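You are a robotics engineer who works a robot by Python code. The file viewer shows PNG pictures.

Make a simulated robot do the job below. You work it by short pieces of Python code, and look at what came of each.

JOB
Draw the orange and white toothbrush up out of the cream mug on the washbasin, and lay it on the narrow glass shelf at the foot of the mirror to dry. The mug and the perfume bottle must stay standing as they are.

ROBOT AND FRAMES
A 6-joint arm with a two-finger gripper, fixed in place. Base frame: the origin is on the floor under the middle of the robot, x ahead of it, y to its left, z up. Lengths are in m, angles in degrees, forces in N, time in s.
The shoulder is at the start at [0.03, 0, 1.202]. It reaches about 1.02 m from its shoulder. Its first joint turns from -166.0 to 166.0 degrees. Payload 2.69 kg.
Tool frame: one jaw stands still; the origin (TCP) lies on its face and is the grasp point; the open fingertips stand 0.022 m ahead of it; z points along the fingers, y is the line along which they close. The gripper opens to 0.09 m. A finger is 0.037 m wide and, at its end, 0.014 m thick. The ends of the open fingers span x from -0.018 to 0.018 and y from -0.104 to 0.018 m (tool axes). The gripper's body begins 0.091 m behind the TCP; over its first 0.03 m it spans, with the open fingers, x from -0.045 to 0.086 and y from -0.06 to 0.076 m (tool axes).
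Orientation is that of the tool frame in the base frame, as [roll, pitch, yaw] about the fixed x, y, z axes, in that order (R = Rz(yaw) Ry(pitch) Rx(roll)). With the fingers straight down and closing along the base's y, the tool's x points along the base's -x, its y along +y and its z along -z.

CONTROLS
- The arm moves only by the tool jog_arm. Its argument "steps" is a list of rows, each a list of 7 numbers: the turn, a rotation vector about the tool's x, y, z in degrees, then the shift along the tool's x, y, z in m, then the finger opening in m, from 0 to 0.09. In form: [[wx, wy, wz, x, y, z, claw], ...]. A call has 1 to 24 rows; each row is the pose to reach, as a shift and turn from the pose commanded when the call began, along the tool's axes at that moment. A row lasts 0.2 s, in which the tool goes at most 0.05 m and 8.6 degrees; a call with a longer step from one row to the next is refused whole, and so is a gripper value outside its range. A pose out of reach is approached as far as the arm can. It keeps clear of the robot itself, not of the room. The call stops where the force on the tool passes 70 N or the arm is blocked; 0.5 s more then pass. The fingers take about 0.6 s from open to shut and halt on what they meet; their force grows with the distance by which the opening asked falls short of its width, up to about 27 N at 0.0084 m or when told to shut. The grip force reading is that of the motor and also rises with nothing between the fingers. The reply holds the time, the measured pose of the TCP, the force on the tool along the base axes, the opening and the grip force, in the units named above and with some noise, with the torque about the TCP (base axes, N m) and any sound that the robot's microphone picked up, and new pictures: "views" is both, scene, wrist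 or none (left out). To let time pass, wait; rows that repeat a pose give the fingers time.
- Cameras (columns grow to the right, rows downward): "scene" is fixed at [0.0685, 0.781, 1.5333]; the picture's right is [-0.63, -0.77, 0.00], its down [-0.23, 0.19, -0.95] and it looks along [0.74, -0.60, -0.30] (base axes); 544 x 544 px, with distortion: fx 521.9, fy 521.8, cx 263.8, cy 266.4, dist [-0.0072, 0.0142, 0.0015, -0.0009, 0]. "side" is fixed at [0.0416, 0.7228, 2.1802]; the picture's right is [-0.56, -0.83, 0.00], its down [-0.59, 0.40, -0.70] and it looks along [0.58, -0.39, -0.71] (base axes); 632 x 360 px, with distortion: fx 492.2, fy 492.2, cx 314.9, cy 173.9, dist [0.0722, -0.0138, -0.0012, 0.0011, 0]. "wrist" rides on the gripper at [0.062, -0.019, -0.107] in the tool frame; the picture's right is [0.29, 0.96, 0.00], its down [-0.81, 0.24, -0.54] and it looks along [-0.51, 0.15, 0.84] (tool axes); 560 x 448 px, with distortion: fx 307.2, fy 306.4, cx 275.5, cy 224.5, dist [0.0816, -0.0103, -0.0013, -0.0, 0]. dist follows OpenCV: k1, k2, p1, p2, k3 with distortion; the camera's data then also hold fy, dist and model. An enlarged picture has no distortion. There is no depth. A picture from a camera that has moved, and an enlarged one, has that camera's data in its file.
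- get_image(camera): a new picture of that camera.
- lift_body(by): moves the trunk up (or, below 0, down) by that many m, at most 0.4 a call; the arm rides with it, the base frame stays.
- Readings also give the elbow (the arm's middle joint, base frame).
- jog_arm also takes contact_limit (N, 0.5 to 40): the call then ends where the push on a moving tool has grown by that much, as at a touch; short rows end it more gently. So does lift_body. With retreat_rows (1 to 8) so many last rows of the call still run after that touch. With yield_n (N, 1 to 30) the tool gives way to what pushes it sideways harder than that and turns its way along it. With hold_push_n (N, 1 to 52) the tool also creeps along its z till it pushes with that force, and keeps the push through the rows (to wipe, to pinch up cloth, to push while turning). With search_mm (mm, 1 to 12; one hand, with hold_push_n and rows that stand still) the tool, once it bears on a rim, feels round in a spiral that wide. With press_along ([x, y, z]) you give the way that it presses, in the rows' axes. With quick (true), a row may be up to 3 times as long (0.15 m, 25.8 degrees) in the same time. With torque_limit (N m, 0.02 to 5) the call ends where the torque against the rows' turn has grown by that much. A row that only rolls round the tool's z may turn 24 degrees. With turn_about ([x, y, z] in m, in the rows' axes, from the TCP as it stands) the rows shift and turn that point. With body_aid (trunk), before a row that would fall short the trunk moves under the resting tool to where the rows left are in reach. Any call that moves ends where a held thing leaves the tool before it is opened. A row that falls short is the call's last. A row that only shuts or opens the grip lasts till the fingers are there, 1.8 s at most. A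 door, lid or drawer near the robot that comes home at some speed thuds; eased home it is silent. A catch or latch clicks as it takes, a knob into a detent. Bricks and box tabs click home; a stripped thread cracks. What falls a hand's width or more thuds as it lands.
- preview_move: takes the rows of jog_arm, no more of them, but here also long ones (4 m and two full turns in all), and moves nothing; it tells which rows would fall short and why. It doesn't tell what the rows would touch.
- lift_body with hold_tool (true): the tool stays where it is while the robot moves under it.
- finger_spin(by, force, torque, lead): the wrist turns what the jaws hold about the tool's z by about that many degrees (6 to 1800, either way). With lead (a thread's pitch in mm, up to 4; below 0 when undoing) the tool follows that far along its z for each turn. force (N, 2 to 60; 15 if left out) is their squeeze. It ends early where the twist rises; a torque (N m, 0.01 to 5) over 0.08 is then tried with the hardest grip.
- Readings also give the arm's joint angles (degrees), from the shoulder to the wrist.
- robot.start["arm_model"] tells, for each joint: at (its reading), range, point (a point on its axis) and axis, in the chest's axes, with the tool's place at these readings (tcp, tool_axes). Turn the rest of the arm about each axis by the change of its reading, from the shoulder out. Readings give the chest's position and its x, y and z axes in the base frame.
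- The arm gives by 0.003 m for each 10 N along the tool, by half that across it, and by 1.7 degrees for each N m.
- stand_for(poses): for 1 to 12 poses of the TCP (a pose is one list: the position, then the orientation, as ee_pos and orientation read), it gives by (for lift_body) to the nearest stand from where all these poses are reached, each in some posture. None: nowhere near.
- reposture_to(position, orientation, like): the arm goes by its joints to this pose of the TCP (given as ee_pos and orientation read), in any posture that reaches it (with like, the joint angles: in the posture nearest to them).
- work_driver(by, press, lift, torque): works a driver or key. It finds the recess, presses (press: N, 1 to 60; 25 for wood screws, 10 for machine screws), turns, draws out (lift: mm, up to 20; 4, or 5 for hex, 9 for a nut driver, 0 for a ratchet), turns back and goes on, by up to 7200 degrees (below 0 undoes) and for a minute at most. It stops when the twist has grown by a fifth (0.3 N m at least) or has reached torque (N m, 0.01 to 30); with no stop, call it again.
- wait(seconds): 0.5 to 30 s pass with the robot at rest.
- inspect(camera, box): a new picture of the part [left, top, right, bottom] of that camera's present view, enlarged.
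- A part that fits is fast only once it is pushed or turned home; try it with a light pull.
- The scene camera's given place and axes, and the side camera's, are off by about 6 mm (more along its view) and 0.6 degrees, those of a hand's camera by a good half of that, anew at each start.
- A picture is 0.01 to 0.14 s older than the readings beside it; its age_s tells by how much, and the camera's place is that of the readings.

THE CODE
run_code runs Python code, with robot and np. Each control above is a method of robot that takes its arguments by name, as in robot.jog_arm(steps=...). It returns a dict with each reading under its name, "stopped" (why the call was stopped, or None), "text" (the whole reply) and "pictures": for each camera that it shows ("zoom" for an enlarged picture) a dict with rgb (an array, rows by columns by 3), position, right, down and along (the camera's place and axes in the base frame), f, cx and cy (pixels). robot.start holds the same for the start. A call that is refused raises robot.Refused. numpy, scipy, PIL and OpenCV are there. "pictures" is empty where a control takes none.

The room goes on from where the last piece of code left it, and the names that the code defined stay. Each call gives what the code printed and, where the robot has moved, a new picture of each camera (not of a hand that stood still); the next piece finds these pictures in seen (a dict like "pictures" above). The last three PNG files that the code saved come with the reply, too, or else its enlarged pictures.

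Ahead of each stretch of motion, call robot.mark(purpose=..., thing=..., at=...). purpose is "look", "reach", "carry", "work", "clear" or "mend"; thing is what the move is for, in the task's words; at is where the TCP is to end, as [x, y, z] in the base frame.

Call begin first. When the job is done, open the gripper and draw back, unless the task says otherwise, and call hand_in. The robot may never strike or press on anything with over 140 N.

Request:
begin()

```text
The code runs in /workdir/runs/start0.
time_s: 0.0
ee_pos: [0.4344, 0.2574, 1.5253]
orientation: [-179.9, -0.1, -180.0]
contact_force: [0.1, -0.5, 1.1]
ft_torque: [-0.02, 0.0, 0.02]
finger_gap: 0.0901
grasp_force: 0.0
joint angles: [-32.4, 15.1, 0.0, 52.2, 0.0, 112.7, 32.4]
elbow: [0.1511, 0.0792, 1.5823]
trunk travel left (down, up): [-0.271, 0.269]
chest position: [0.0033, 0.0011, 1.2003]
chest axes: [[1.0, 0.0, -0.0022], [0.0, 1.0, -0.0011], [0.0022, 0.0011, 1.0]]
at 0 s; pictures: scene, wrist, side
```

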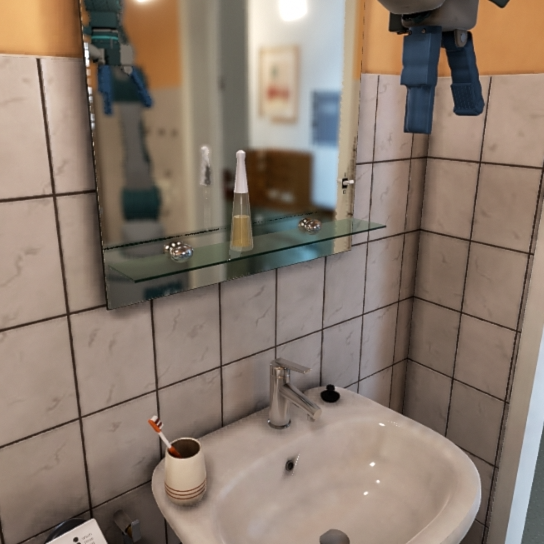

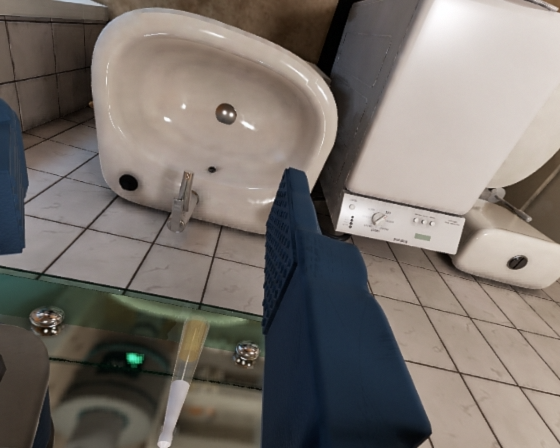

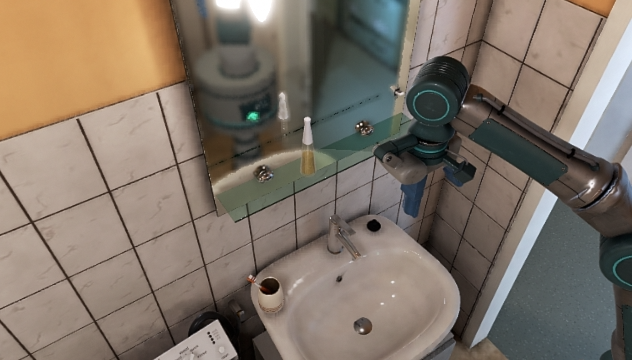

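```python
import json
from PIL import Image
s=robot.start
for k,v in s.items():
    if k not in('pictures',): print(k, v)
for k,p in s['pictures'].items():
    print(k,{a:(b if a!='rgb' else b.shape) for a,b in p.items()})
z1=robot.inspect(camera='scene',box=[130,400,240,510])
z2=robot.inspect(camera='side',box=[230,255,300,325])
z3=robot.inspect(camera='scene',box=[90,130,400,320])
for z in (z1,z2,z3):
    print({a:(b if a!='rgb' else b.shape) for a,b in z['pictures']['zoom'].items()})
```

```text
stopped None
text time_s: 0.0
ee_pos: [0.4344, 0.2574, 1.5253]
orientation: [-179.9, -0.1, -180.0]
contact_force: [0.1, -0.5, 1.1]
ft_torque: [-0.02, 0.0, 0.02]
finger_gap: 0.0901
grasp_force: 0.0
joint angles: [-32.4, 15.1, 0.0, 52.2, 0.0, 112.7, 32.4]
elbow: [0.1511, 0.0792, 1.5823]
trunk travel left (down, up): [-0.271, 0.269]
chest position: [0.0033, 0.0011, 1.2003]
chest axes: [[1.0, 0.0, -0.0022], [0.0, 1.0, -0.0011], [0.0022, 0.0011, 1.0]]
time_s 0.0
ee_pos [0.4344, 0.2574, 1.5253]
orientation [-179.9, -0.1, -180.0]
contact_force [0.1, -0.5, 1.1]
ft_torque [-0.02, 0.0, 0.02]
finger_gap 0.0901
grasp_force 0.0
joint angles [-32.4, 15.1, 0.0, 52.2, 0.0, 112.7, 32.4]
elbow [0.1511, 0.0792, 1.5823]
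trunk travel left (down, up) [-0.271, 0.269]
chest position [0.0033, 0.0011, 1.2003]
chest axes [[1.0, 0.0, -0.0022], [0.0, 1.0, -0.0011], [0.0022, 0.0011, 1.0]]
arm_model {'at': [-32.42, 15.11, 0.0, 52.16, -0.04, 112.67, 32.41], 'range': [[-164.0, 164.0], [-84.0, 118.0], [0.0, 0.0], [2.0, 147.0], [-164.0, 164.0], [-115.0, 115.0], [-172.0, 172.0]], 'point': [[0.0278, -0.0011, -0.1724], [0.0274, -0.0013, 0.0007], [0.0539, 0.0156, 0.1183], [0.148, 0.0754, 0.3823], [0.2282, 0.1264, 0.4653], [0.4262, 0.2521, 0.5643], [0.4265, 0.2522, 0.4943]], 'axis': [[0.0022, 0.0011, -1.0], [-0.5361, 0.8442, -0.0002], [0.0, 0.0, 0.0], [-0.5361, 0.8442, -0.0002], [0.7777, 0.494, 0.3886], [-0.5359, 0.8443, -0.0009], [0.0034, 0.0012, -1.0]], 'slides': [False, False, False, False, False, False, False], 'tcp': [0.4271, 0.2524, 0.3263], 'tool_axes': [[-1.0, 0.0001, -0.0034], [0.0001, 1.0, 0.0012], [0.0034, 0.0012, -1.0]]}
scene {'position': array([0.0685, 0.781 , 1.5333]), 'right': array([-0.6342, -0.7731,  0.    ]), 'down': array([-0.2345,  0.1924, -0.9529]), 'along': array([ 0.7367, -0.6044, -0.3033]), 'f': 521.9, 'cx': 263.8, 'cy': 266.4, 'fy': 521.8, 'dist': array([-0.0072,  0.0142,  0.0015, -0.0009,  0.    ]), 'model': 'radial', 'age_s': 0.091, 'rgb': (544, 544, 3)}
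wrist {'position': array([0.3719, 0.2381, 1.6316]), 'right': array([-0.2877,  0.9577,  0.0013]), 'down': array([0.8096, 0.2425, 0.5346]), 'along': array([ 0.5117,  0.1548, -0.8451]), 'f': 307.2, 'cx': 275.5, 'cy': 224.5, 'fy': 306.4, 'dist': array([ 0.0816, -0.0103, -0.0013, -0.    ,  0.    ]), 'model': 'radial', 'age_s': 0.047, 'rgb': (448, 560, 3)}
side {'position': array([0.0416, 0.7228, 2.1802]), 'right': array([-0.5571, -0.8304,  0.    ]), 'down': array([-0.5896,  0.3956, -0.7042]), 'along': array([ 0.5848, -0.3923, -0.71  ]), 'f': 492.2, 'cx': 314.9, 'cy': 173.9, 'fy': 492.2, 'dist': array([ 0.0722, -0.0138, -0.0012,  0.0011,  0.    ]), 'model': 'radial', 'age_s': 0.066, 'rgb': (360, 632, 3)}
{'position': array([0.0685, 0.781 , 1.5333]), 'right': array([-0.6342, -0.7731,  0.    ]), 'down': array([-0.2345,  0.1924, -0.9529]), 'along': array([ 0.7367, -0.6044, -0.3033]), 'f': 2581.8, 'cx': 661.0, 'cy': -660.2, 'age_s': 0.091, 'rgb': (544, 544, 3)}
{'position': array([0.0416, 0.7228, 2.1802]), 'right': array([-0.5571, -0.8304,  0.    ]), 'down': array([-0.5896,  0.3956, -0.7042]), 'along': array([ 0.5848, -0.3923, -0.71  ]), 'f': 2533.6, 'cx': 572.1, 'cy': -416.2, 'age_s': 0.066, 'rgb': (357, 632, 3)}
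{'position': array([0.0685, 0.781 , 1.5333]), 'right': array([-0.6342, -0.7731,  0.    ]), 'down': array([-0.2345,  0.1924, -0.9529]), 'along': array([ 0.7367, -0.6044, -0.3033]), 'f': 914.4, 'cx': 304.6, 'cy': 344.8, 'age_s': 0.091, 'rgb': (544, 544, 3)}
at 0 s; pictures: 002_zoom.png, 003_zoom.png, 004_zoom.png
```

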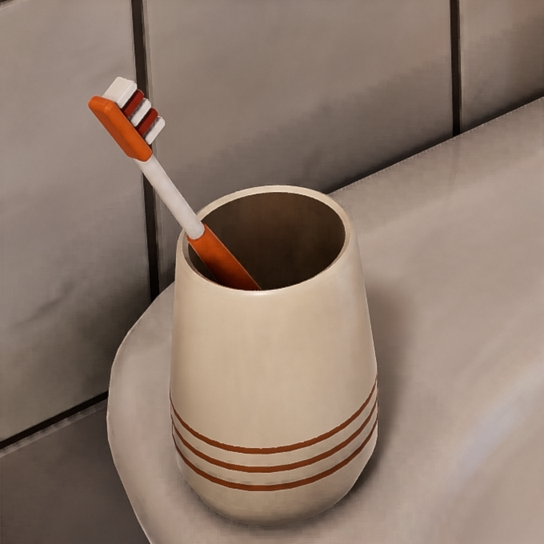

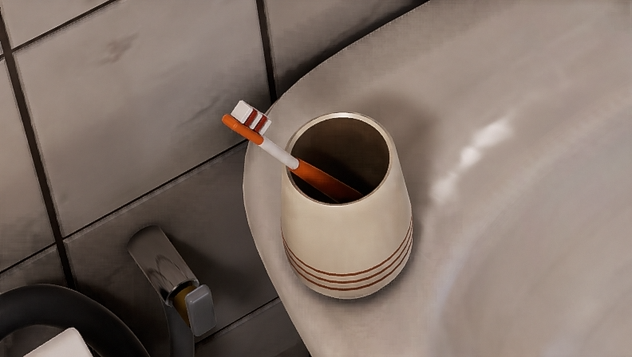

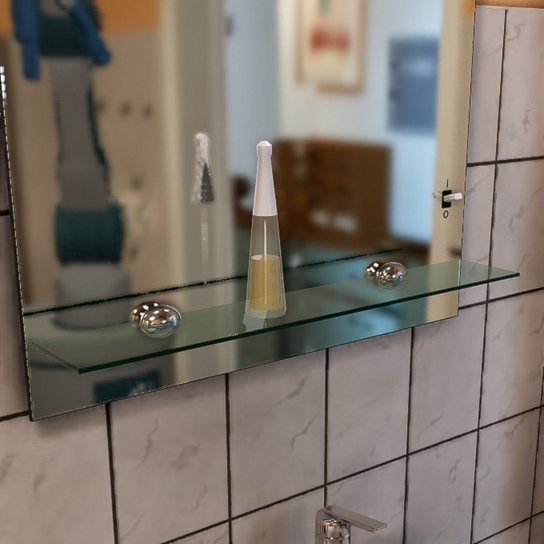

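```python
import cv2
from scipy.spatial.transform import Rotation as Rot
def ray(p,u,v):
    f=p['f']; fy=p.get('fy',f)
    if 'dist' in p and p['dist'] is not None:
        K=np.array([[f,0,p['cx']],[0,fy,p['cy']],[0,0,1.]])
        x,y=cv2.undistortPoints(np.array([[[u,v]]],float),K,np.array(p['dist'],float))[0,0]
    else:
        x=(u-p['cx'])/f;y=(v-p['cy'])/fy
    d=np.array(p['right'])*x+np.array(p['down'])*y+np.array(p['along'])
    return np.array(p['position'],float),d/np.linalg.norm(d)
def proj(p,X):
    X=np.atleast_2d(X)-p['position']
    c=np.stack([X@p['right'],X@p['down'],X@p['along']],1)
    f=p['f']; fy=p.get('fy',f)
    K=np.array([[f,0,p['cx']],[0,fy,p['cy']],[0,0,1.]])
    d=np.array(p['dist'],float) if 'dist' in p else np.zeros(5)
    return cv2.projectPoints(c,np.zeros(3),np.zeros(3),K,d)[0][:,0]
def tri(*rs):
    A=np.zeros((3,3));b=np.zeros(3)
    for o,d in rs:
        M=np.eye(3)-np.outer(d,d);A+=M;b+=M@o
    X=np.linalg.solve(A,b)
    return X,[float(np.linalg.norm(np.cross(X-o,d))) for o,d in rs]
def onz(r,z):
    o,d=r;return o+d*(z-o[2])/d[2]
np.set_printoptions(precision=4,suppress=True)
Z1,Z2,Z3=[z['pictures']['zoom'] for z in (z1,z2,z3)]
for n,a,b in [('tip',(94,101),(224,118)),('head/neck',(144,157),(262,141)),('neck/handle',(196,232),(295,164)),('rim ctr',(267,238),(339,159))]:
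    print(n,tri(ray(Z1,*a),ray(Z2,*b)))
Z4=robot.inspect(camera='side',box=[195,90,435,230])['pictures']['zoom']
Z5=robot.inspect(camera='scene',box=[95,190,265,320])['pictures']['zoom']
Z6=robot.inspect(camera='wrist',box=[0,240,280,448])['pictures']['zoom']
```

```text
tip (array([0.7558, 0.4615, 1.0366]), [0.002167080689088921, 0.0021670806890890593])
head/neck (array([0.7471, 0.4476, 1.0136]), [0.000622224255860995, 0.0006222242558608849])
neck/handle (array([0.7467, 0.4308, 0.9765]), [0.0008427575312184504, 0.0008427575312185023])
rim ctr (array([0.7427, 0.406 , 0.9646]), [0.0010422661688239052, 0.0010422661688242142])
at 0 s; pictures: 005_zoom.png, 006_zoom.png, 007_zoom.png
```

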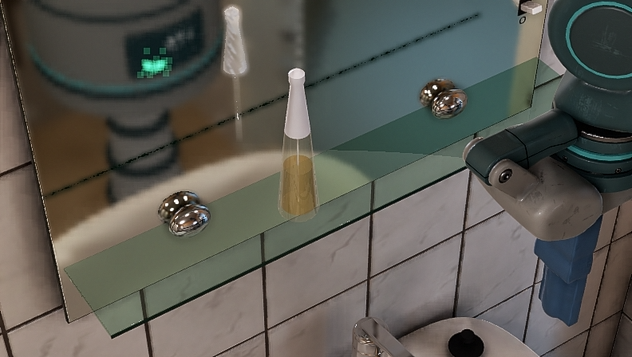

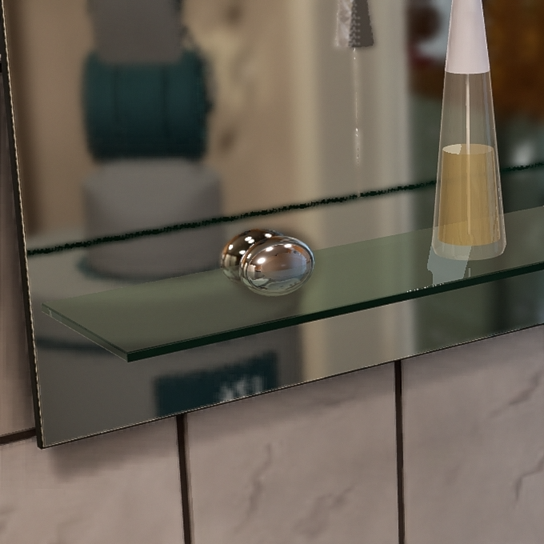

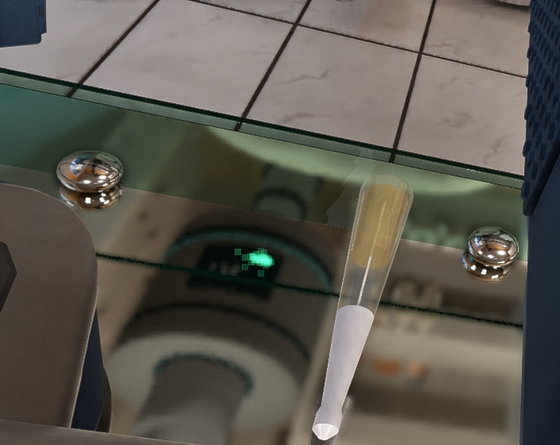

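```python
print('front-left corner top',tri(ray(Z5,128,353),ray(Z4,111,335)))
print('back-left corner top',tri(ray(Z5,42,303),ray(Z4,65,268)))
print('knob L',tri(ray(Z5,277,265),ray(Z4,189,220)),tri(ray(Z5,277,265),ray(Z4,189,220),ray(Z6,492,245)))
print('knob R',tri(ray(Z3,391,274),ray(Z4,448,103)),tri(ray(Z3,391,274),ray(Z4,448,103),ray(Z6,90,171)))
print('perf top',tri(ray(Z3,264,143),ray(Z4,296,72)),tri(ray(Z3,264,143),ray(Z4,296,72),ray(Z6,324,431)))
print('perf cap bottom',tri(ray(Z3,264.5,214),ray(Z4,297,133)),tri(ray(Z3,264.5,214),ray(Z4,297,133),ray(Z6,355,314)))
print('perf base',tri(ray(Z5,468,250),ray(Z4,298,208)))
print('mirror bl',tri(ray(Z5,42,447),ray(Z4,69,322)))
for z in (1.23,1.24,1.25):
    print(z,onz(ray(Z3,520,272),z),onz(ray(Z5,128,353),z),onz(ray(Z5,540,264),z),onz(ray(Z4,111,335),z),onz(ray(Z4,466,166),z),onz(ray(Z6,0,72),z),onz(ray(Z6,520,178),z))
```

```text
front-left corner top (array([0.7576, 0.4665, 1.2786]), [0.002615765675988088, 0.0026157656759882])
back-left corner top (array([0.8573, 0.4649, 1.2784]), [0.0024808011575657425, 0.0024808011575659255])
knob L (array([0.8489, 0.3321, 1.2761]), [0.002391211433951724, 0.0023912114339516943]) (array([0.8518, 0.331 , 1.2765]), [0.00323273896984053, 0.0030055194058049087, 0.003725280392717155])
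knob R (array([0.8484, 0.0047, 1.2759]), [0.0004894292647546909, 0.0004894292647545844]) (array([0.8488, 0.0062, 1.2784]), [0.0029187813637457033, 0.0016460843745509986, 0.004495172238888461])
perf top (array([0.8051, 0.2306, 1.4497]), [0.0017087468847152482, 0.0017087468847150798]) (array([0.8034, 0.2325, 1.4524]), [0.0034454813665102404, 0.0010479845001942637, 0.003203205252860717])
perf cap bottom (array([0.8   , 0.2343, 1.3805]), [0.0011992963801988174, 0.0011992963801987617]) (array([0.8018, 0.2337, 1.3823]), [0.0027946182713070203, 0.002530151077609788, 0.004571291314275428])
perf base (array([0.8018, 0.2335, 1.2773]), [0.0009917181708088828, 0.0009917181708088355])
mirror bl (array([0.8583, 0.4719, 1.2008]), [0.002581538732072546, 0.0025815387320726538])
1.23 [ 0.8766 -0.2883  1.23  ] [0.8869 0.4041 1.23  ] [0.8793 0.1157 1.23  ] [0.7977 0.455  1.23  ] [0.7939 0.0185 1.23  ] [ 0.8207 -0.0873  1.23  ] [0.821  0.3448 1.23  ]
1.24 [ 0.85  -0.253  1.24 ] [0.8599 0.4165 1.24  ] [0.8526 0.1376 1.24  ] [0.7897 0.4578 1.24  ] [0.786  0.0259 1.24  ] [ 0.8096 -0.0792  1.24  ] [0.8098 0.3421 1.24  ]
1.25 [ 0.8233 -0.2178  1.25  ] [0.8329 0.4289 1.25  ] [0.8259 0.1596 1.25  ] [0.7818 0.4607 1.25  ] [0.7781 0.0333 1.25  ] [ 0.7984 -0.0711  1.25  ] [0.7986 0.3395 1.25  ]
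at 0 s; pictures: none, as the robot has not moved
```

```python
G1=robot.inspect(camera='scene',box=[365,0,525,160])['pictures']['zoom']
G2=robot.inspect(camera='side',box=[340,45,540,225])['pictures']['zoom']
B1=robot.inspect(camera='scene',box=[135,395,225,485])['pictures']['zoom']
```

```text
at 0 s; pictures: 008_zoom.png, 009_zoom.png, 010_zoom.png
```

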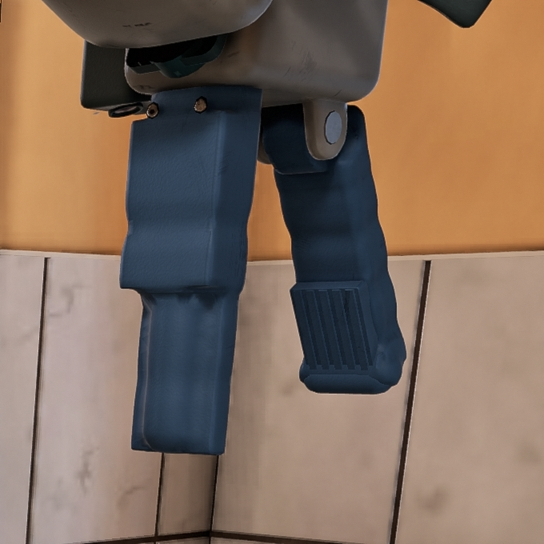

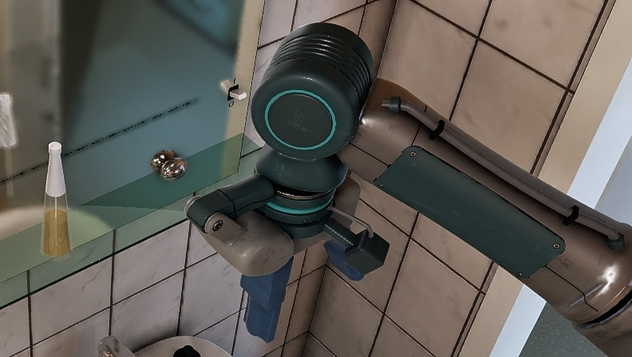

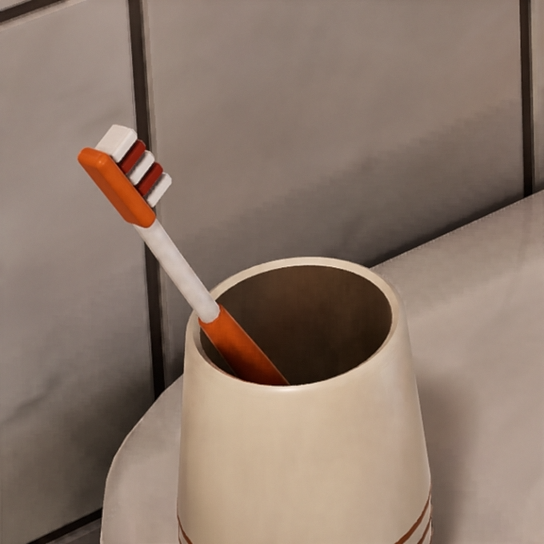

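```python
def RR(o): return Rot.from_euler('xyz',o,degrees=True).as_matrix()
P0=np.array(s['ee_pos']);R0=RR(s['orientation'])
for uv in [(187,207),(218,228),(255,275),(290,250),(388,250),(255,110)]:
    print(uv,[ (R0.T@(onz(ray(G2,*uv),z)-P0)).round(3).tolist() for z in (1.62,1.65,1.68,1.71,1.76)])
print('fixed tip corners',[ (R0.T@(tri(ray(G1,*a),ray(G2,*b))[0]-P0)).round(4).tolist() for a,b in [((133,449),(247,332)),((222,453),(273,341))]])
def overlay(p,pts,name,lines=(),sc=2):
    im=cv2.resize(np.ascontiguousarray(p['rgb']),None,fx=sc,fy=sc,interpolation=cv2.INTER_CUBIC)
    if len(pts):
        for q in proj(p,np.array(pts)):
            cv2.circle(im,tuple(int(round((c+.5)*sc-.5)) for c in q),2,(0,255,0),-1)
    for L in lines:
        q=((proj(p,np.array(L))+.5)*sc-.5).round().astype(np.int32)
        cv2.polylines(im,[q],False,(255,255,0),1)
    Image.fromarray(im).save(name)
def T(P,R,l): return [P+R@np.array(a) for a in l]
box=lambda x0,x1,y0,y1,z:[(x0,y0,z),(x1,y0,z),(x1,y1,z),(x0,y1,z),(x0,y0,z)]
L=[T(P0,R0,box(-.018,.018,0,.014,.022)),T(P0,R0,box(-.045,.086,-.06,.076,-.091)),T(P0,R0,box(-.045,.086,-.06,.076,-.121)),T(P0,R0,[(0,0,0),(0,0,-.238)])]
overlay(G1,[P0],'a.png',L);overlay(G2,[P0],'b.png',L)
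overlay(s['pictures']['wrist'],[P0],'c.png',L[:1])
```

```text
(187, 207) [[-0.061, 0.041, -0.095], [-0.037, 0.064, -0.125], [-0.013, 0.087, -0.155], [0.012, 0.109, -0.185], [0.052, 0.147, -0.235]]
(218, 228) [[-0.027, 0.036, -0.095], [-0.004, 0.059, -0.125], [0.018, 0.082, -0.155], [0.041, 0.105, -0.185], [0.078, 0.143, -0.235]]
(255, 275) [[0.031, 0.047, -0.095], [0.05, 0.069, -0.125], [0.07, 0.091, -0.155], [0.089, 0.114, -0.185], [0.121, 0.151, -0.235]]
(290, 250) [[0.025, 0.005, -0.095], [0.045, 0.029, -0.125], [0.065, 0.054, -0.155], [0.085, 0.078, -0.185], [0.117, 0.12, -0.235]]
(388, 250) [[0.069, -0.061, -0.094], [0.087, -0.033, -0.124], [0.104, -0.005, -0.155], [0.122, 0.023, -0.185], [0.151, 0.07, -0.235]]
(255, 110) [[-0.132, -0.096, -0.095], [-0.104, -0.066, -0.125], [-0.075, -0.036, -0.155], [-0.047, -0.006, -0.185], [-0.0, 0.044, -0.235]]
fixed tip corners [[-0.0009, 0.0123, 0.0261], [0.0216, -0.0017, 0.0268]]
at 0 s; pictures: a.png, b.png, c.png
```

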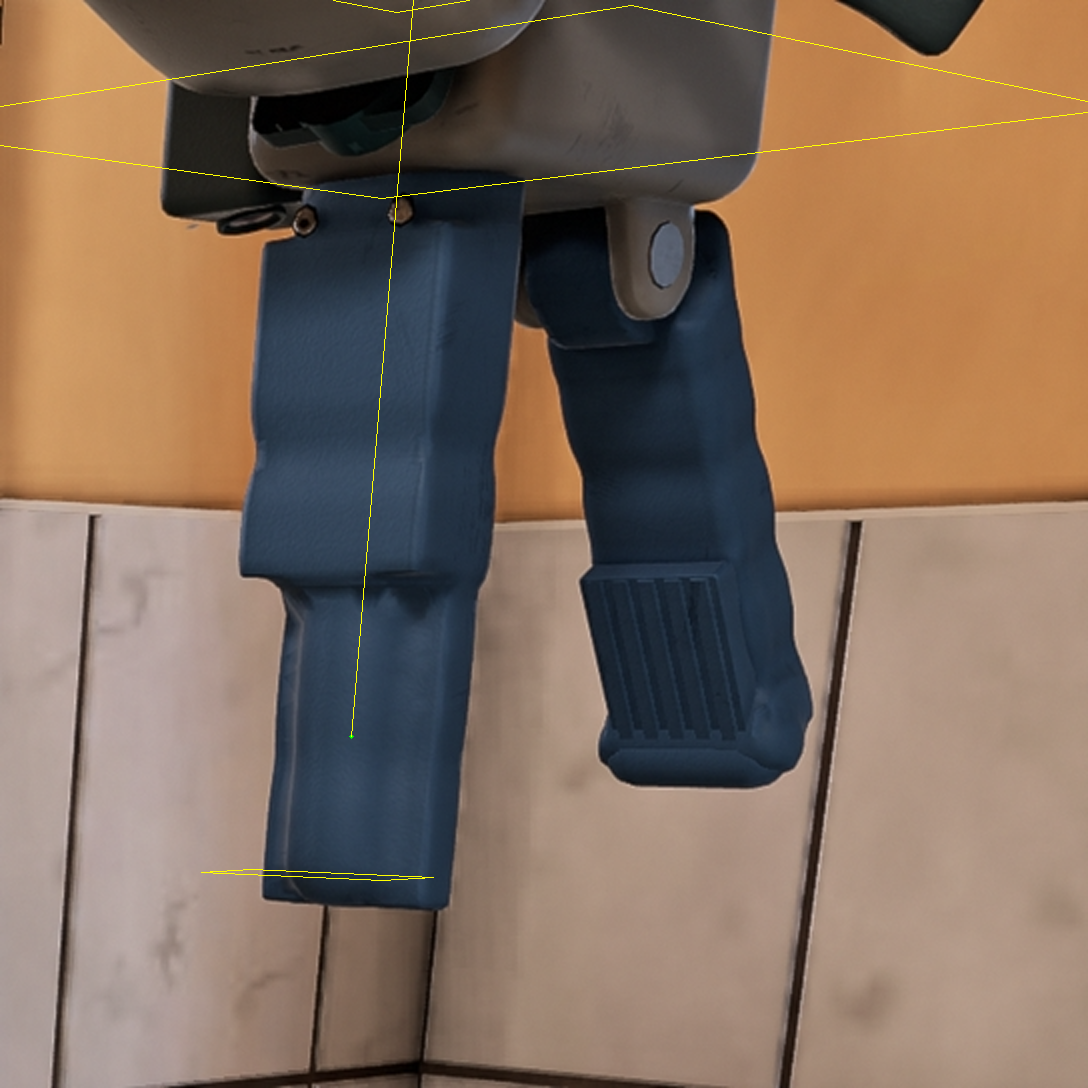

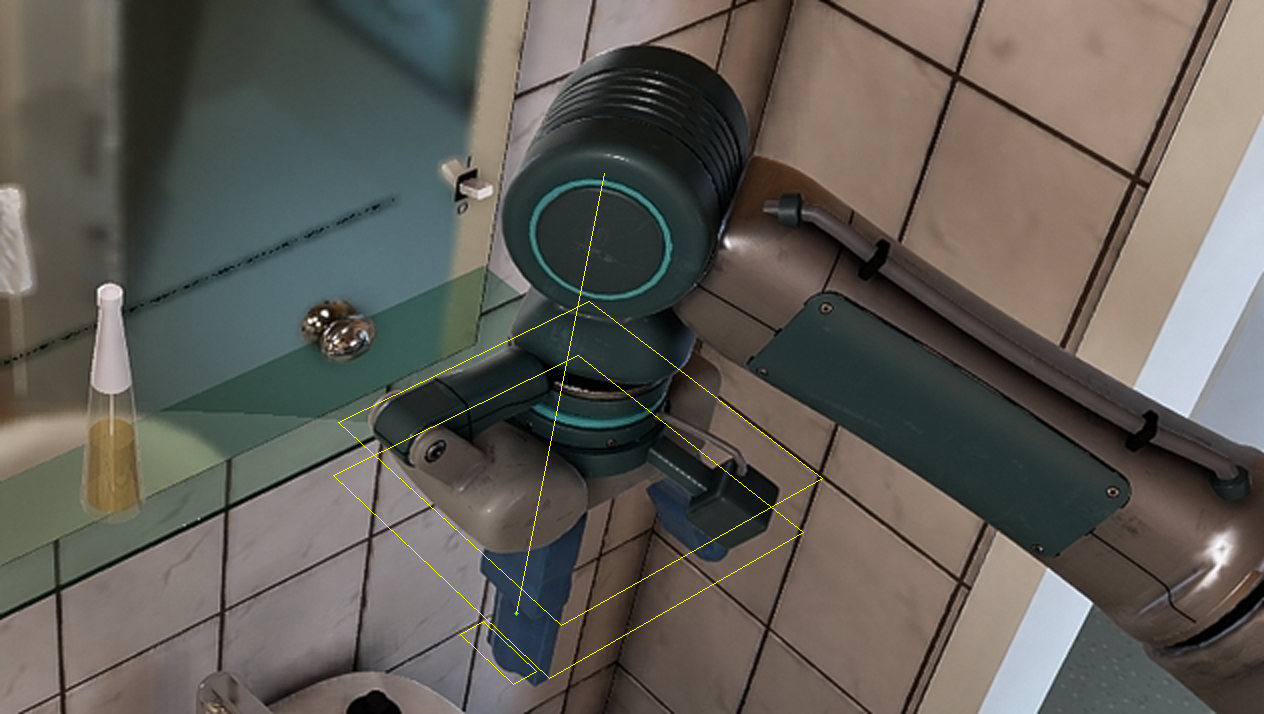

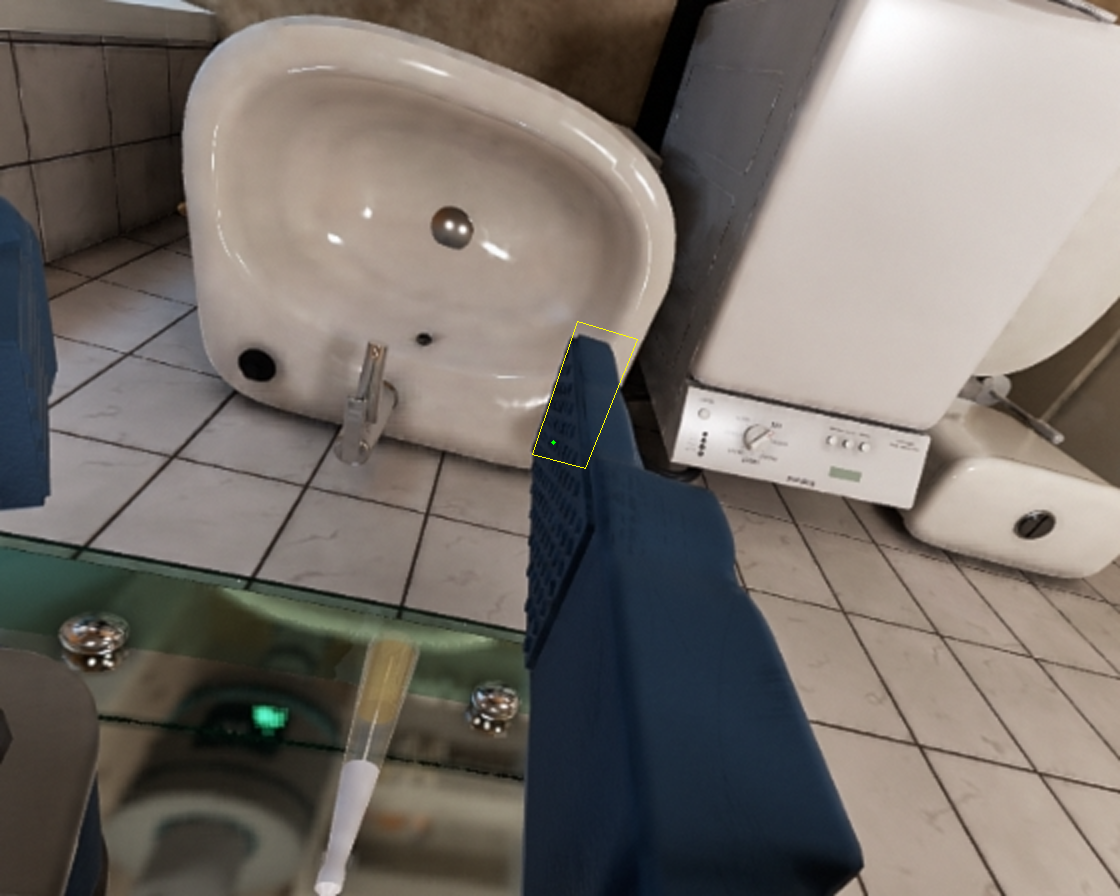

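```python
from scipy.optimize import least_squares
am=s['arm_model']
def FK(q,st=s,full=False):
    C=np.array(st['chest position']);A=np.array(st['chest axes']).T
    M=np.eye(4);pts=[]
    for i in range(7):
        ax=np.array(am['axis'][i]);p=np.array(am['point'][i])
        pts.append(C+A@(M[:3,:3]@p+M[:3,3]))
        if np.linalg.norm(ax)<.5: continue
        R=Rot.from_rotvec(ax/np.linalg.norm(ax)*np.radians(q[i]-am['at'][i])).as_matrix()
        N=np.eye(4);N[:3,:3]=R;N[:3,3]=p-R@p;M=M@N
    P=C+A@(M[:3,:3]@np.array(am['tcp'])+M[:3,3]);R=A@M[:3,:3]@np.array(am['tool_axes']).T
    R=Rot.from_matrix(R).as_matrix()
    return (P,R,pts) if full else (P,R)
def IK(P,R,q0,st=s):
    def f(x):
        q=np.insert(x,2,0);p,r=FK(q,st)
        return np.r_[(p-P),0.3*Rot.from_matrix(r@R.T).as_rotvec()]
    r=least_squares(f,np.delete(np.array(q0,float),2))
    return np.insert(r.x,2,0).round(1),round(float(np.linalg.norm(r.fun)),4)
print(FK(s['joint angles']))
U=lambda v:np.array(v,float)/np.linalg.norm(v)
# rim fit (outer edge)
r1=[(307,257),(255,266),(215,290),(194,330),(205,363),(240,386),(285,392),(340,379),(385,347),(398,312),(385,282),(350,262)]
r2=[(340,112),(310,120),(290,143),(286,165),(296,190),(315,203),(337,206),(365,199),(387,178),(393,155),(385,130),(365,116)]
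def f(x):
    e=[]
    for p,l in((B1,r1),(Z2,r2)):
        for uv in l: e.append(np.linalg.norm(onz(ray(p,*uv),x[2])[:2]-x[:2])-x[3])
    return e
r=least_squares(f,[.74,.4,.96,.03]);print('rim',r.x,np.abs(r.fun).max())
print('bristle', tri(ray(B1,171,179),ray(Z2,270,122)),tri(ray(B1,114,125),ray(Z2,240,100)))
a=U([.085,.41,.91])
def graspR(a,az):
    h=np.array([np.cos(np.radians(az)),np.sin(np.radians(az)),0]);z=U(h-np.array([0,0,1])*(h@a)/a[2])
    return np.stack([a,np.cross(z,a),z],1)
G=np.array([.747,.44,.997])
for az in(-10,0,15,30,40):
    R=graspR(a,az)
    print(az,R[:,2],IK(G,R,[-32,60,0,70,0,-40,0]),IK(G,R,[-32,60,0,70,150,40,-150]),IK(G,R,[-32,60,0,70,-150,40,150]))
def placeR(th):
    t=np.radians(th);z=np.array([np.sin(t),0,-np.cos(t)]);x=np.array([0,1.,0]);return np.stack([x,np.cross(z,x),z],1)
for th in(20,25,30): print(th,IK(np.array([.795,.08,1.305]),placeR(th),[0,40,0,30,0,70,90]),IK(np.array([.78,.08,1.36]),placeR(th),[0,40,0,30,0,70,90]))
```

```text
(array([0.4309, 0.2537, 1.5252]), array([[-1.    ,  0.    , -0.    ],
       [ 0.    ,  1.    ,  0.0001],
       [ 0.    ,  0.0001, -1.    ]]))
rim [0.7439 0.4054 0.9634 0.0297] 0.002115616783462771
bristle (array([0.7487, 0.4397, 1.023 ]), [0.0017398738061912263, 0.0017398738061913603]) (array([0.7598, 0.45  , 1.0387]), [0.0017776557659151806, 0.0017776557659150642])
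-10 [ 0.9847 -0.1736 -0.0137] (array([-45. ,  76.8,   0. ,  61.7,  62.8, -67. , 119.2]), 0.0) (array([-45. ,  76.8,   0. ,  61.8, 242.8,  67. , -60.7]), 0.0) (array([ -45. ,   76.8,    0. ,   61.8, -117.2,   67. ,  299.3]), 0.0)
0 [ 0.9957  0.     -0.093 ] (array([-42.6,  70.9,   0. ,  72.6,  51.6, -59.3, 127.9]), 0.0) (array([-42.5,  70.9,   0. ,  72.6, 231.6,  59.2, -52.1]), 0.0) (array([ -42.5,   70.9,    0. ,   72.6, -128.4,   59.2,  307.9]), 0.0)
15 [ 0.9459  0.2535 -0.2025] (array([-37.7,  64.8,   0. ,  82.2,  30.3, -48.6, 141.8]), 0.0) (array([-37.7,  64.8,   0. ,  82.2, 210.3,  48.6, -38.2]), 0.0) (array([ -37.7,   64.8,    0. ,   82.2, -149.7,   48.6,  321.8]), 0.0)
30 [ 0.8281  0.4781 -0.2928] (array([-32.2,  61.7,   0. ,  85.3,   3.2, -39.9, 160. ]), 0.0) (array([-32.1,  61.7,   0. ,  85.2, 183.2,  39.9, -20. ]), 0.0) (array([ -32.1,   61.7,    0. ,   85.2, -176.8,   39.9,  340. ]), 0.0)
40 [ 0.7205  0.6046 -0.3397] (array([-28.5,  61.1,   0. ,  84.2, -18.3, -36.4, 176. ]), 0.0) (array([-28.5,  61. ,   0. ,  84.1, 161.6,  36.4,  -4. ]), 0.0) (array([-28.5,  61.1,   0. ,  84.2, -18.3, -36.4, 176. ]), 0.0)
20 (array([-6.7, 45.8,  0. , 39. , -2.4, 75.3, 96.9]), 0.0) (array([-6.9, 46. ,  0. , 30. , -2.4, 84.2, 96.7]), 0.0)
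25 (array([-6.9, 40.6,  0. , 49.7, -3.2, 64.9, 97.6]), 0.0) (array([-7.1, 39.2,  0. , 43.7, -3.1, 72.3, 97.4]), 0.0)
30 (array([-7.1, 36.7,  0. , 58.1, -4.3, 55.5, 98.6]), 0.0) (array([-7.3, 34.6,  0. , 53.3, -4.1, 62.4, 98.2]), 0.0)
at 0 s; pictures: none, as the robot has not moved
```

```python
print('mug base front',tri(ray(Z1,280,527),ray(Z2,350,299)))
def graspR(a,az):
    h=np.array([np.cos(np.radians(az)),np.sin(np.radians(az)),0]);z=U(h-np.array([0,0,1])*(h@a)/a[2])
    return np.stack([-a,np.cross(z,-a),z],1)
def rows_from(Pc,Rc,poses,gaps):
    out=[]
    for (P,R),g in zip(poses,gaps):
        out.append([*np.degrees(Rot.from_matrix(Rc.T@R).as_rotvec()),*(Rc.T@(P-Pc)),g])
    return [[float(round(x,5)) for x in r] for r in out]
def steps_of(Pc,Rc,poses):
    l=[(Pc,Rc)]+list(poses)
    return [(round(float(np.linalg.norm(b[0]-a_[0])),3),round(float(np.degrees(Rot.from_matrix(a_[1].T@b[1]).magnitude())),1)) for a_,b in zip(l,l[1:])]
def posIK(P,w,q0):
    r=least_squares(lambda x:FK([x[0],x[1],0,x[2],*w])[0]-P,[q0[0],q0[1],q0[3]])
    return np.array([r.x[0],r.x[1],0,r.x[2],*w])
Rg=graspR(a,10)
Ppre=G+Rg@np.array([0,0.014,-0.085])
q0=np.array(s['joint angles'],float);q1,e=IK(Ppre,Rg,[-38,60,0,90,30,-50,-38]);print(Ppre,q1,e)
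N=18;poses=[];q=q0
Pm=Ppre+Rg@np.array([0,0,-0.12])+np.array([0,0,0.05])
for i in range(1,N+1):
    t=i/N;u=0.55*t+0.45*(3*t*t-2*t**3)
    v=0.6*u+0.4*u*u
    P=(1-v)**2*P0+2*v*(1-v)*Pm+v*v*Ppre
    q=posIK(P,q0[4:]+(q1[4:]-q0[4:])*u,q);R=FK(q)[1] if i<N else Rg
    poses.append((P,R));print(P,R[:,2],q.round(1))
print(steps_of(P0,R0,poses))
rows=rows_from(P0,R0,poses,np.linspace(.09,.036,N+1)[1:])
print(robot.preview_move(steps=rows)['text'])
```

```text
mug base front (array([0.714 , 0.4228, 0.8713]), [0.000779723953743527, 0.0007797239537432852])
[0.6613 0.438  1.0059] [-44.9  60.    0.   95.2  40.3 -60.6 -38.8] 0.0
[0.4391 0.2641 1.5064] [ 0.0205  0.0406 -0.999 ] [-32.3  13.9   0.   57.1   1.4 106.7  29.9]
[0.4451 0.2725 1.4828] [ 0.0421  0.0888 -0.9952] [-31.9  12.    0.   63.8   3.1  99.4  27. ]
[0.4524 0.2825 1.4548] [ 0.0694  0.1456 -0.9869] [-31.5  10.3   0.   70.9   5.   91.   23.5]
[0.461  0.2939 1.4228] [ 0.1029  0.2073 -0.9729] [-31.1   8.9   0.   78.1   7.2  81.7  19.7]
[0.4711 0.3065 1.3872] [ 0.1429  0.2693 -0.9524] [-30.8   8.2   0.   85.2   9.6  71.5  15.5]
[0.4824 0.32   1.3489] [ 0.1902  0.3264 -0.9259] [-30.8   8.3   0.   91.9  12.1  60.7  11. ]
[0.495  0.3342 1.3087] [ 0.2453  0.374  -0.8944] [-31.2   9.4   0.   97.9  14.7  49.4   6.4]
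[0.5088 0.3487 1.2675] [ 0.3086  0.4083 -0.8591] [-31.9  11.5   0.  103.   17.4  37.8   1.6]
[0.5237 0.3631 1.2266] [ 0.3795  0.4272 -0.8207] [-33.   14.6   0.  106.9  20.2  26.   -3.2]
[0.5395 0.377  1.1869] [ 0.457   0.4305 -0.7784] [-34.5  18.6   0.  109.7  22.9  14.3  -8. ]
[0.5559 0.3899 1.1496] [ 0.5391  0.4195 -0.7303] [-36.2  23.3   0.  111.2  25.6   2.7 -12.8]
[0.5728 0.4016 1.1157] [ 0.623   0.3969 -0.674 ] [-38.   28.6   0.  111.5  28.2  -8.6 -17.4]
[0.5897 0.4118 1.0859] [ 0.7053  0.3656 -0.6074] [-39.7  34.2   0.  110.7  30.7 -19.4 -21.9]
[0.6063 0.4203 1.0607] [ 0.7819  0.3288 -0.5297] [-41.3  40.    0.  108.9  33.1 -29.6 -26.1]
[0.6222 0.4271 1.0404] [ 0.8491  0.2889 -0.4423] [-42.6  45.6   0.  106.2  35.3 -38.9 -29.9]
[0.637  0.4322 1.0248] [ 0.9038  0.248  -0.3489] [-43.7  50.9   0.  102.8  37.2 -47.3 -33.4]
[0.6502 0.4357 1.0135] [ 0.9443  0.2081 -0.255 ] [-44.4  55.8   0.   99.1  38.9 -54.6 -36.3]
[0.6613 0.438  1.0059] [ 0.9708  0.1712 -0.1678] [-44.9  60.    0.   95.2  40.3 -60.6 -38.8]
[(0.021, 3.9), (0.026, 4.1), (0.031, 4.6), (0.035, 4.9), (0.039, 5.0), (0.042, 5.0), (0.044, 5.0), (0.046, 5.0), (0.046, 5.3), (0.045, 5.7), (0.043, 6.3), (0.04, 6.8), (0.036, 7.3), (0.031, 7.6), (0.027, 7.6), (0.022, 7.4), (0.018, 6.8), (0.014, 6.0)]
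every row is in reach
at 0 s; pictures: scene, wrist, side
```

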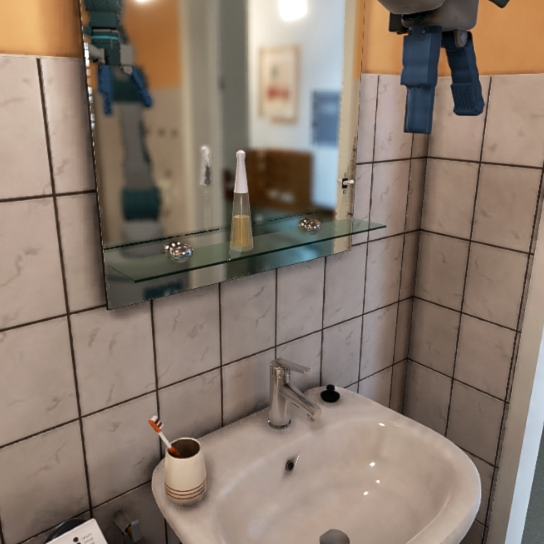

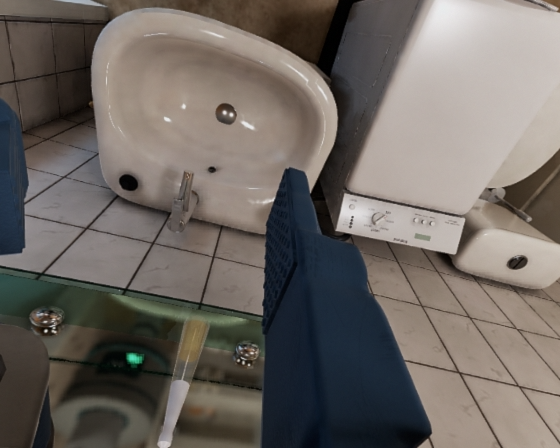

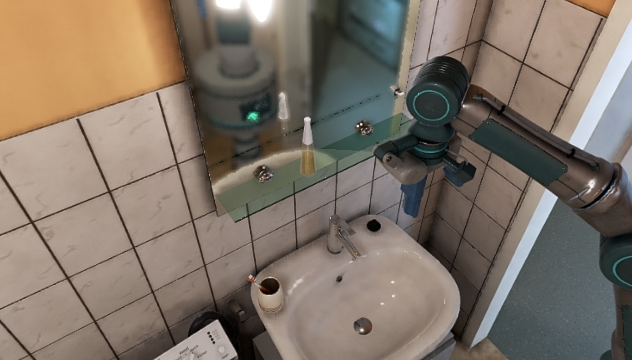

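```python
robot.mark(purpose='reach',thing='toothbrush',at=Ppre.tolist())
r=robot.jog_arm(steps=rows,views='wrist');print(r['text'])
Pc,Rc=Ppre.copy(),Rg.copy()
W1=r['pictures']['wrist']
print(np.array(r['ee_pos'])-Pc,np.degrees(Rot.from_matrix(Rc.T@RR(r['orientation'])).as_rotvec()))
```

```text
time_s: 4.8
ee_pos: [0.6614, 0.4366, 1.0067]
orientation: [-113.6, 65.3, -101.6]
contact_force: [0.2, -0.1, -0.2]
ft_torque: [0.03, 0.02, -0.04]
finger_gap: 0.0358
grasp_force: 0.0
joint angles: [-44.7, 59.4, 0.0, 96.5, 39.6, -61.1, -38.1]
elbow: [0.2915, 0.2612, 1.376]
joints allow a turn about the tool's z of: [210.0, -130.0]
trunk travel left (down, up): [-0.271, 0.269]
chest position: [0.0035, 0.0023, 1.2019]
chest axes: [[1.0, 0.0, -0.0029], [0.0, 1.0, -0.0023], [0.0029, 0.0023, 1.0]]
[ 0.0001 -0.0014  0.0008] [-0.0328 -0.0465 -0.011 ]
at 5 s; pictures: scene, wrist, side
```

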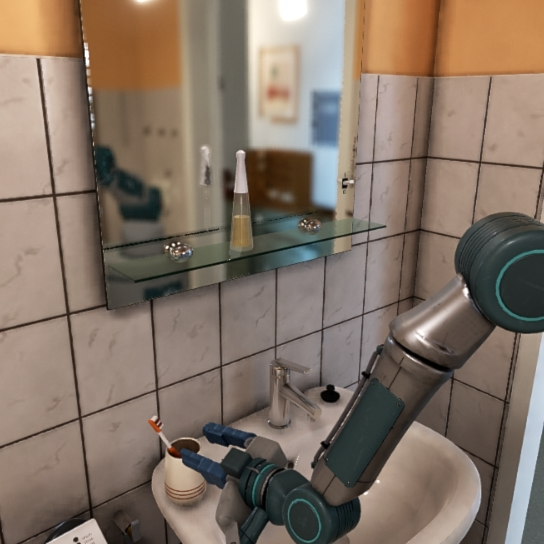

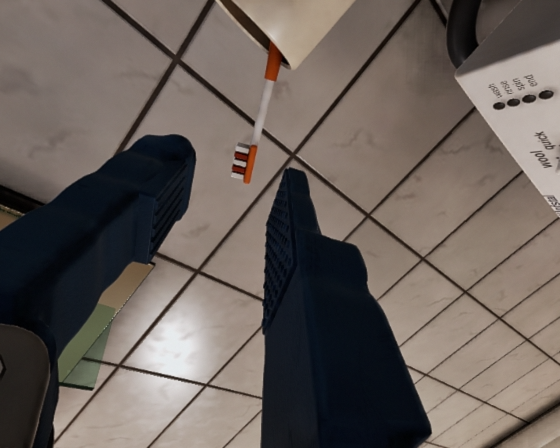

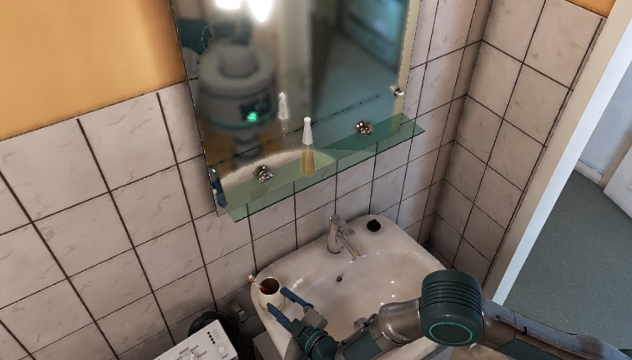

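```python
rpre=r
WZ=robot.inspect(camera='wrist',box=[130,10,380,210])['pictures']['zoom']
SZ=robot.inspect(camera='scene',box=[135,390,255,510])['pictures']['zoom']
DZ=robot.inspect(camera='side',box=[220,262,345,333])['pictures']['zoom']
```

```text
at 5 s; pictures: 015_zoom.png, 016_zoom.png, 017_zoom.png
```

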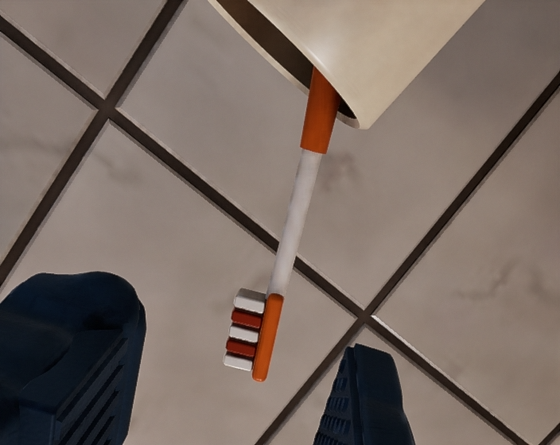

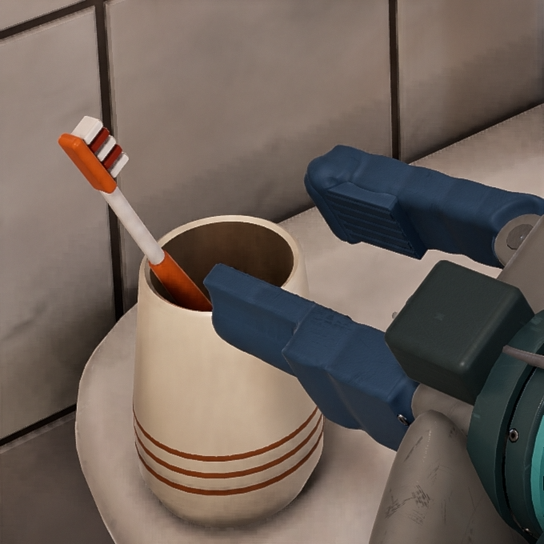

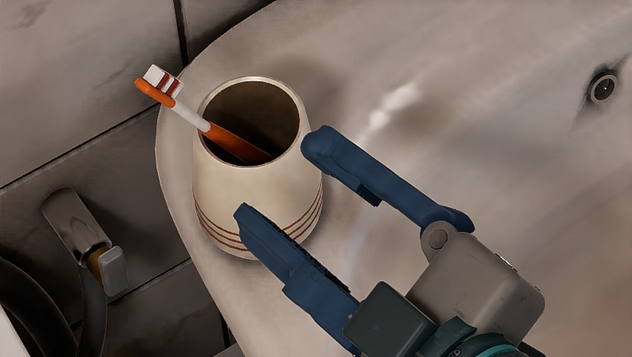

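```python
Pm_,Rm_=np.array(r['ee_pos']),RR(r['orientation'])
tl=lambda X:Rm_.T@(X-Pm_)
F={'tip':((259,380),(64,138),(138,81)),'head/neck':((276.5,294),(109,190),(173,104)),'neck/handle':((313.5,151),(157,259),(207,128))}
res={}
for n,(w,sc,sd) in F.items():
    X,e=tri(ray(WZ,*w),ray(SZ,*sc),ray(DZ,*sd));X2,e2=tri(ray(SZ,*sc),ray(DZ,*sd));X3,e3=tri(ray(WZ,*w),ray(DZ,*sd));X4,e4=tri(ray(WZ,*w),ray(SZ,*sc))
    res[n]=X
    print(n,X,np.round(e,4),'tool',tl(X),'| sc+sd',tl(X2),'| w+sd',tl(X3),'| w+sc',tl(X4))
X,e=tri(ray(SZ,217,264),ray(DZ,244,203));print('fixed tip corner',tl(X),e)
X,e=tri(ray(SZ,217,264),ray(DZ,244,203),ray(WZ,355,344));print('fixed tip corner',tl(X),e)
X,e=tri(ray(SZ,392,208),ray(DZ,376,207));print('mov pad rear',tl(X),e)
L=[T(Pm_,Rm_,box(-.018,.018,0,.014,.022)),T(Pm_,Rm_,[(-.014,0,.022),(-.014,0,-.03),(.014,0,-.03),(.014,0,.022),(-.014,0,.022)]),T(Pm_,Rm_,[(-.014,0,0),(-.014,-.036,0),(.014,-.036,0),(.014,0,0)])]
overlay(SZ,[Pm_,*res.values()],'a.png',L);overlay(DZ,[Pm_,*res.values()],'b.png',L);overlay(W1,[Pm_,*res.values()],'c.png',L)
```

```text
tip [0.7634 0.4579 1.0277] [0.0013 0.0034 0.0026] tool [-0.0364 -0.0119  0.0992] | sc+sd [-0.0446 -0.0108  0.0912] | w+sd [-0.0356 -0.0102  0.1001] | w+sc [-0.0361 -0.0133  0.0995]
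head/neck [0.7573 0.4434 1.0016] [0.0015 0.0036 0.0028] tool [-0.0062 -0.0135  0.0952] | sc+sd [-0.0174 -0.0119  0.0847] | w+sd [-0.0047 -0.012   0.0951] | w+sc [-0.0061 -0.0151  0.0971]
neck/handle [0.7551 0.4266 0.965 ] [0.0015 0.0035 0.0025] tool [ 0.0341 -0.014   0.0962] | sc+sd [ 0.0225 -0.0125  0.0861] | w+sd [ 0.0356 -0.0125  0.0963] | w+sc [ 0.0345 -0.0155  0.0983]
fixed tip corner [-0.0275  0.0024  0.0021] [0.0003487852501663244, 0.000348785250166311]
fixed tip corner [ 0.0063 -0.0005  0.03  ] [0.011459701643173751, 0.006236916219137051, 0.006281686865995466]
mov pad rear [-0.0345 -0.0356 -0.0613] [0.005078000185946286, 0.005078000185946466]
at 5 s; pictures: a.png, b.png, c.png
```

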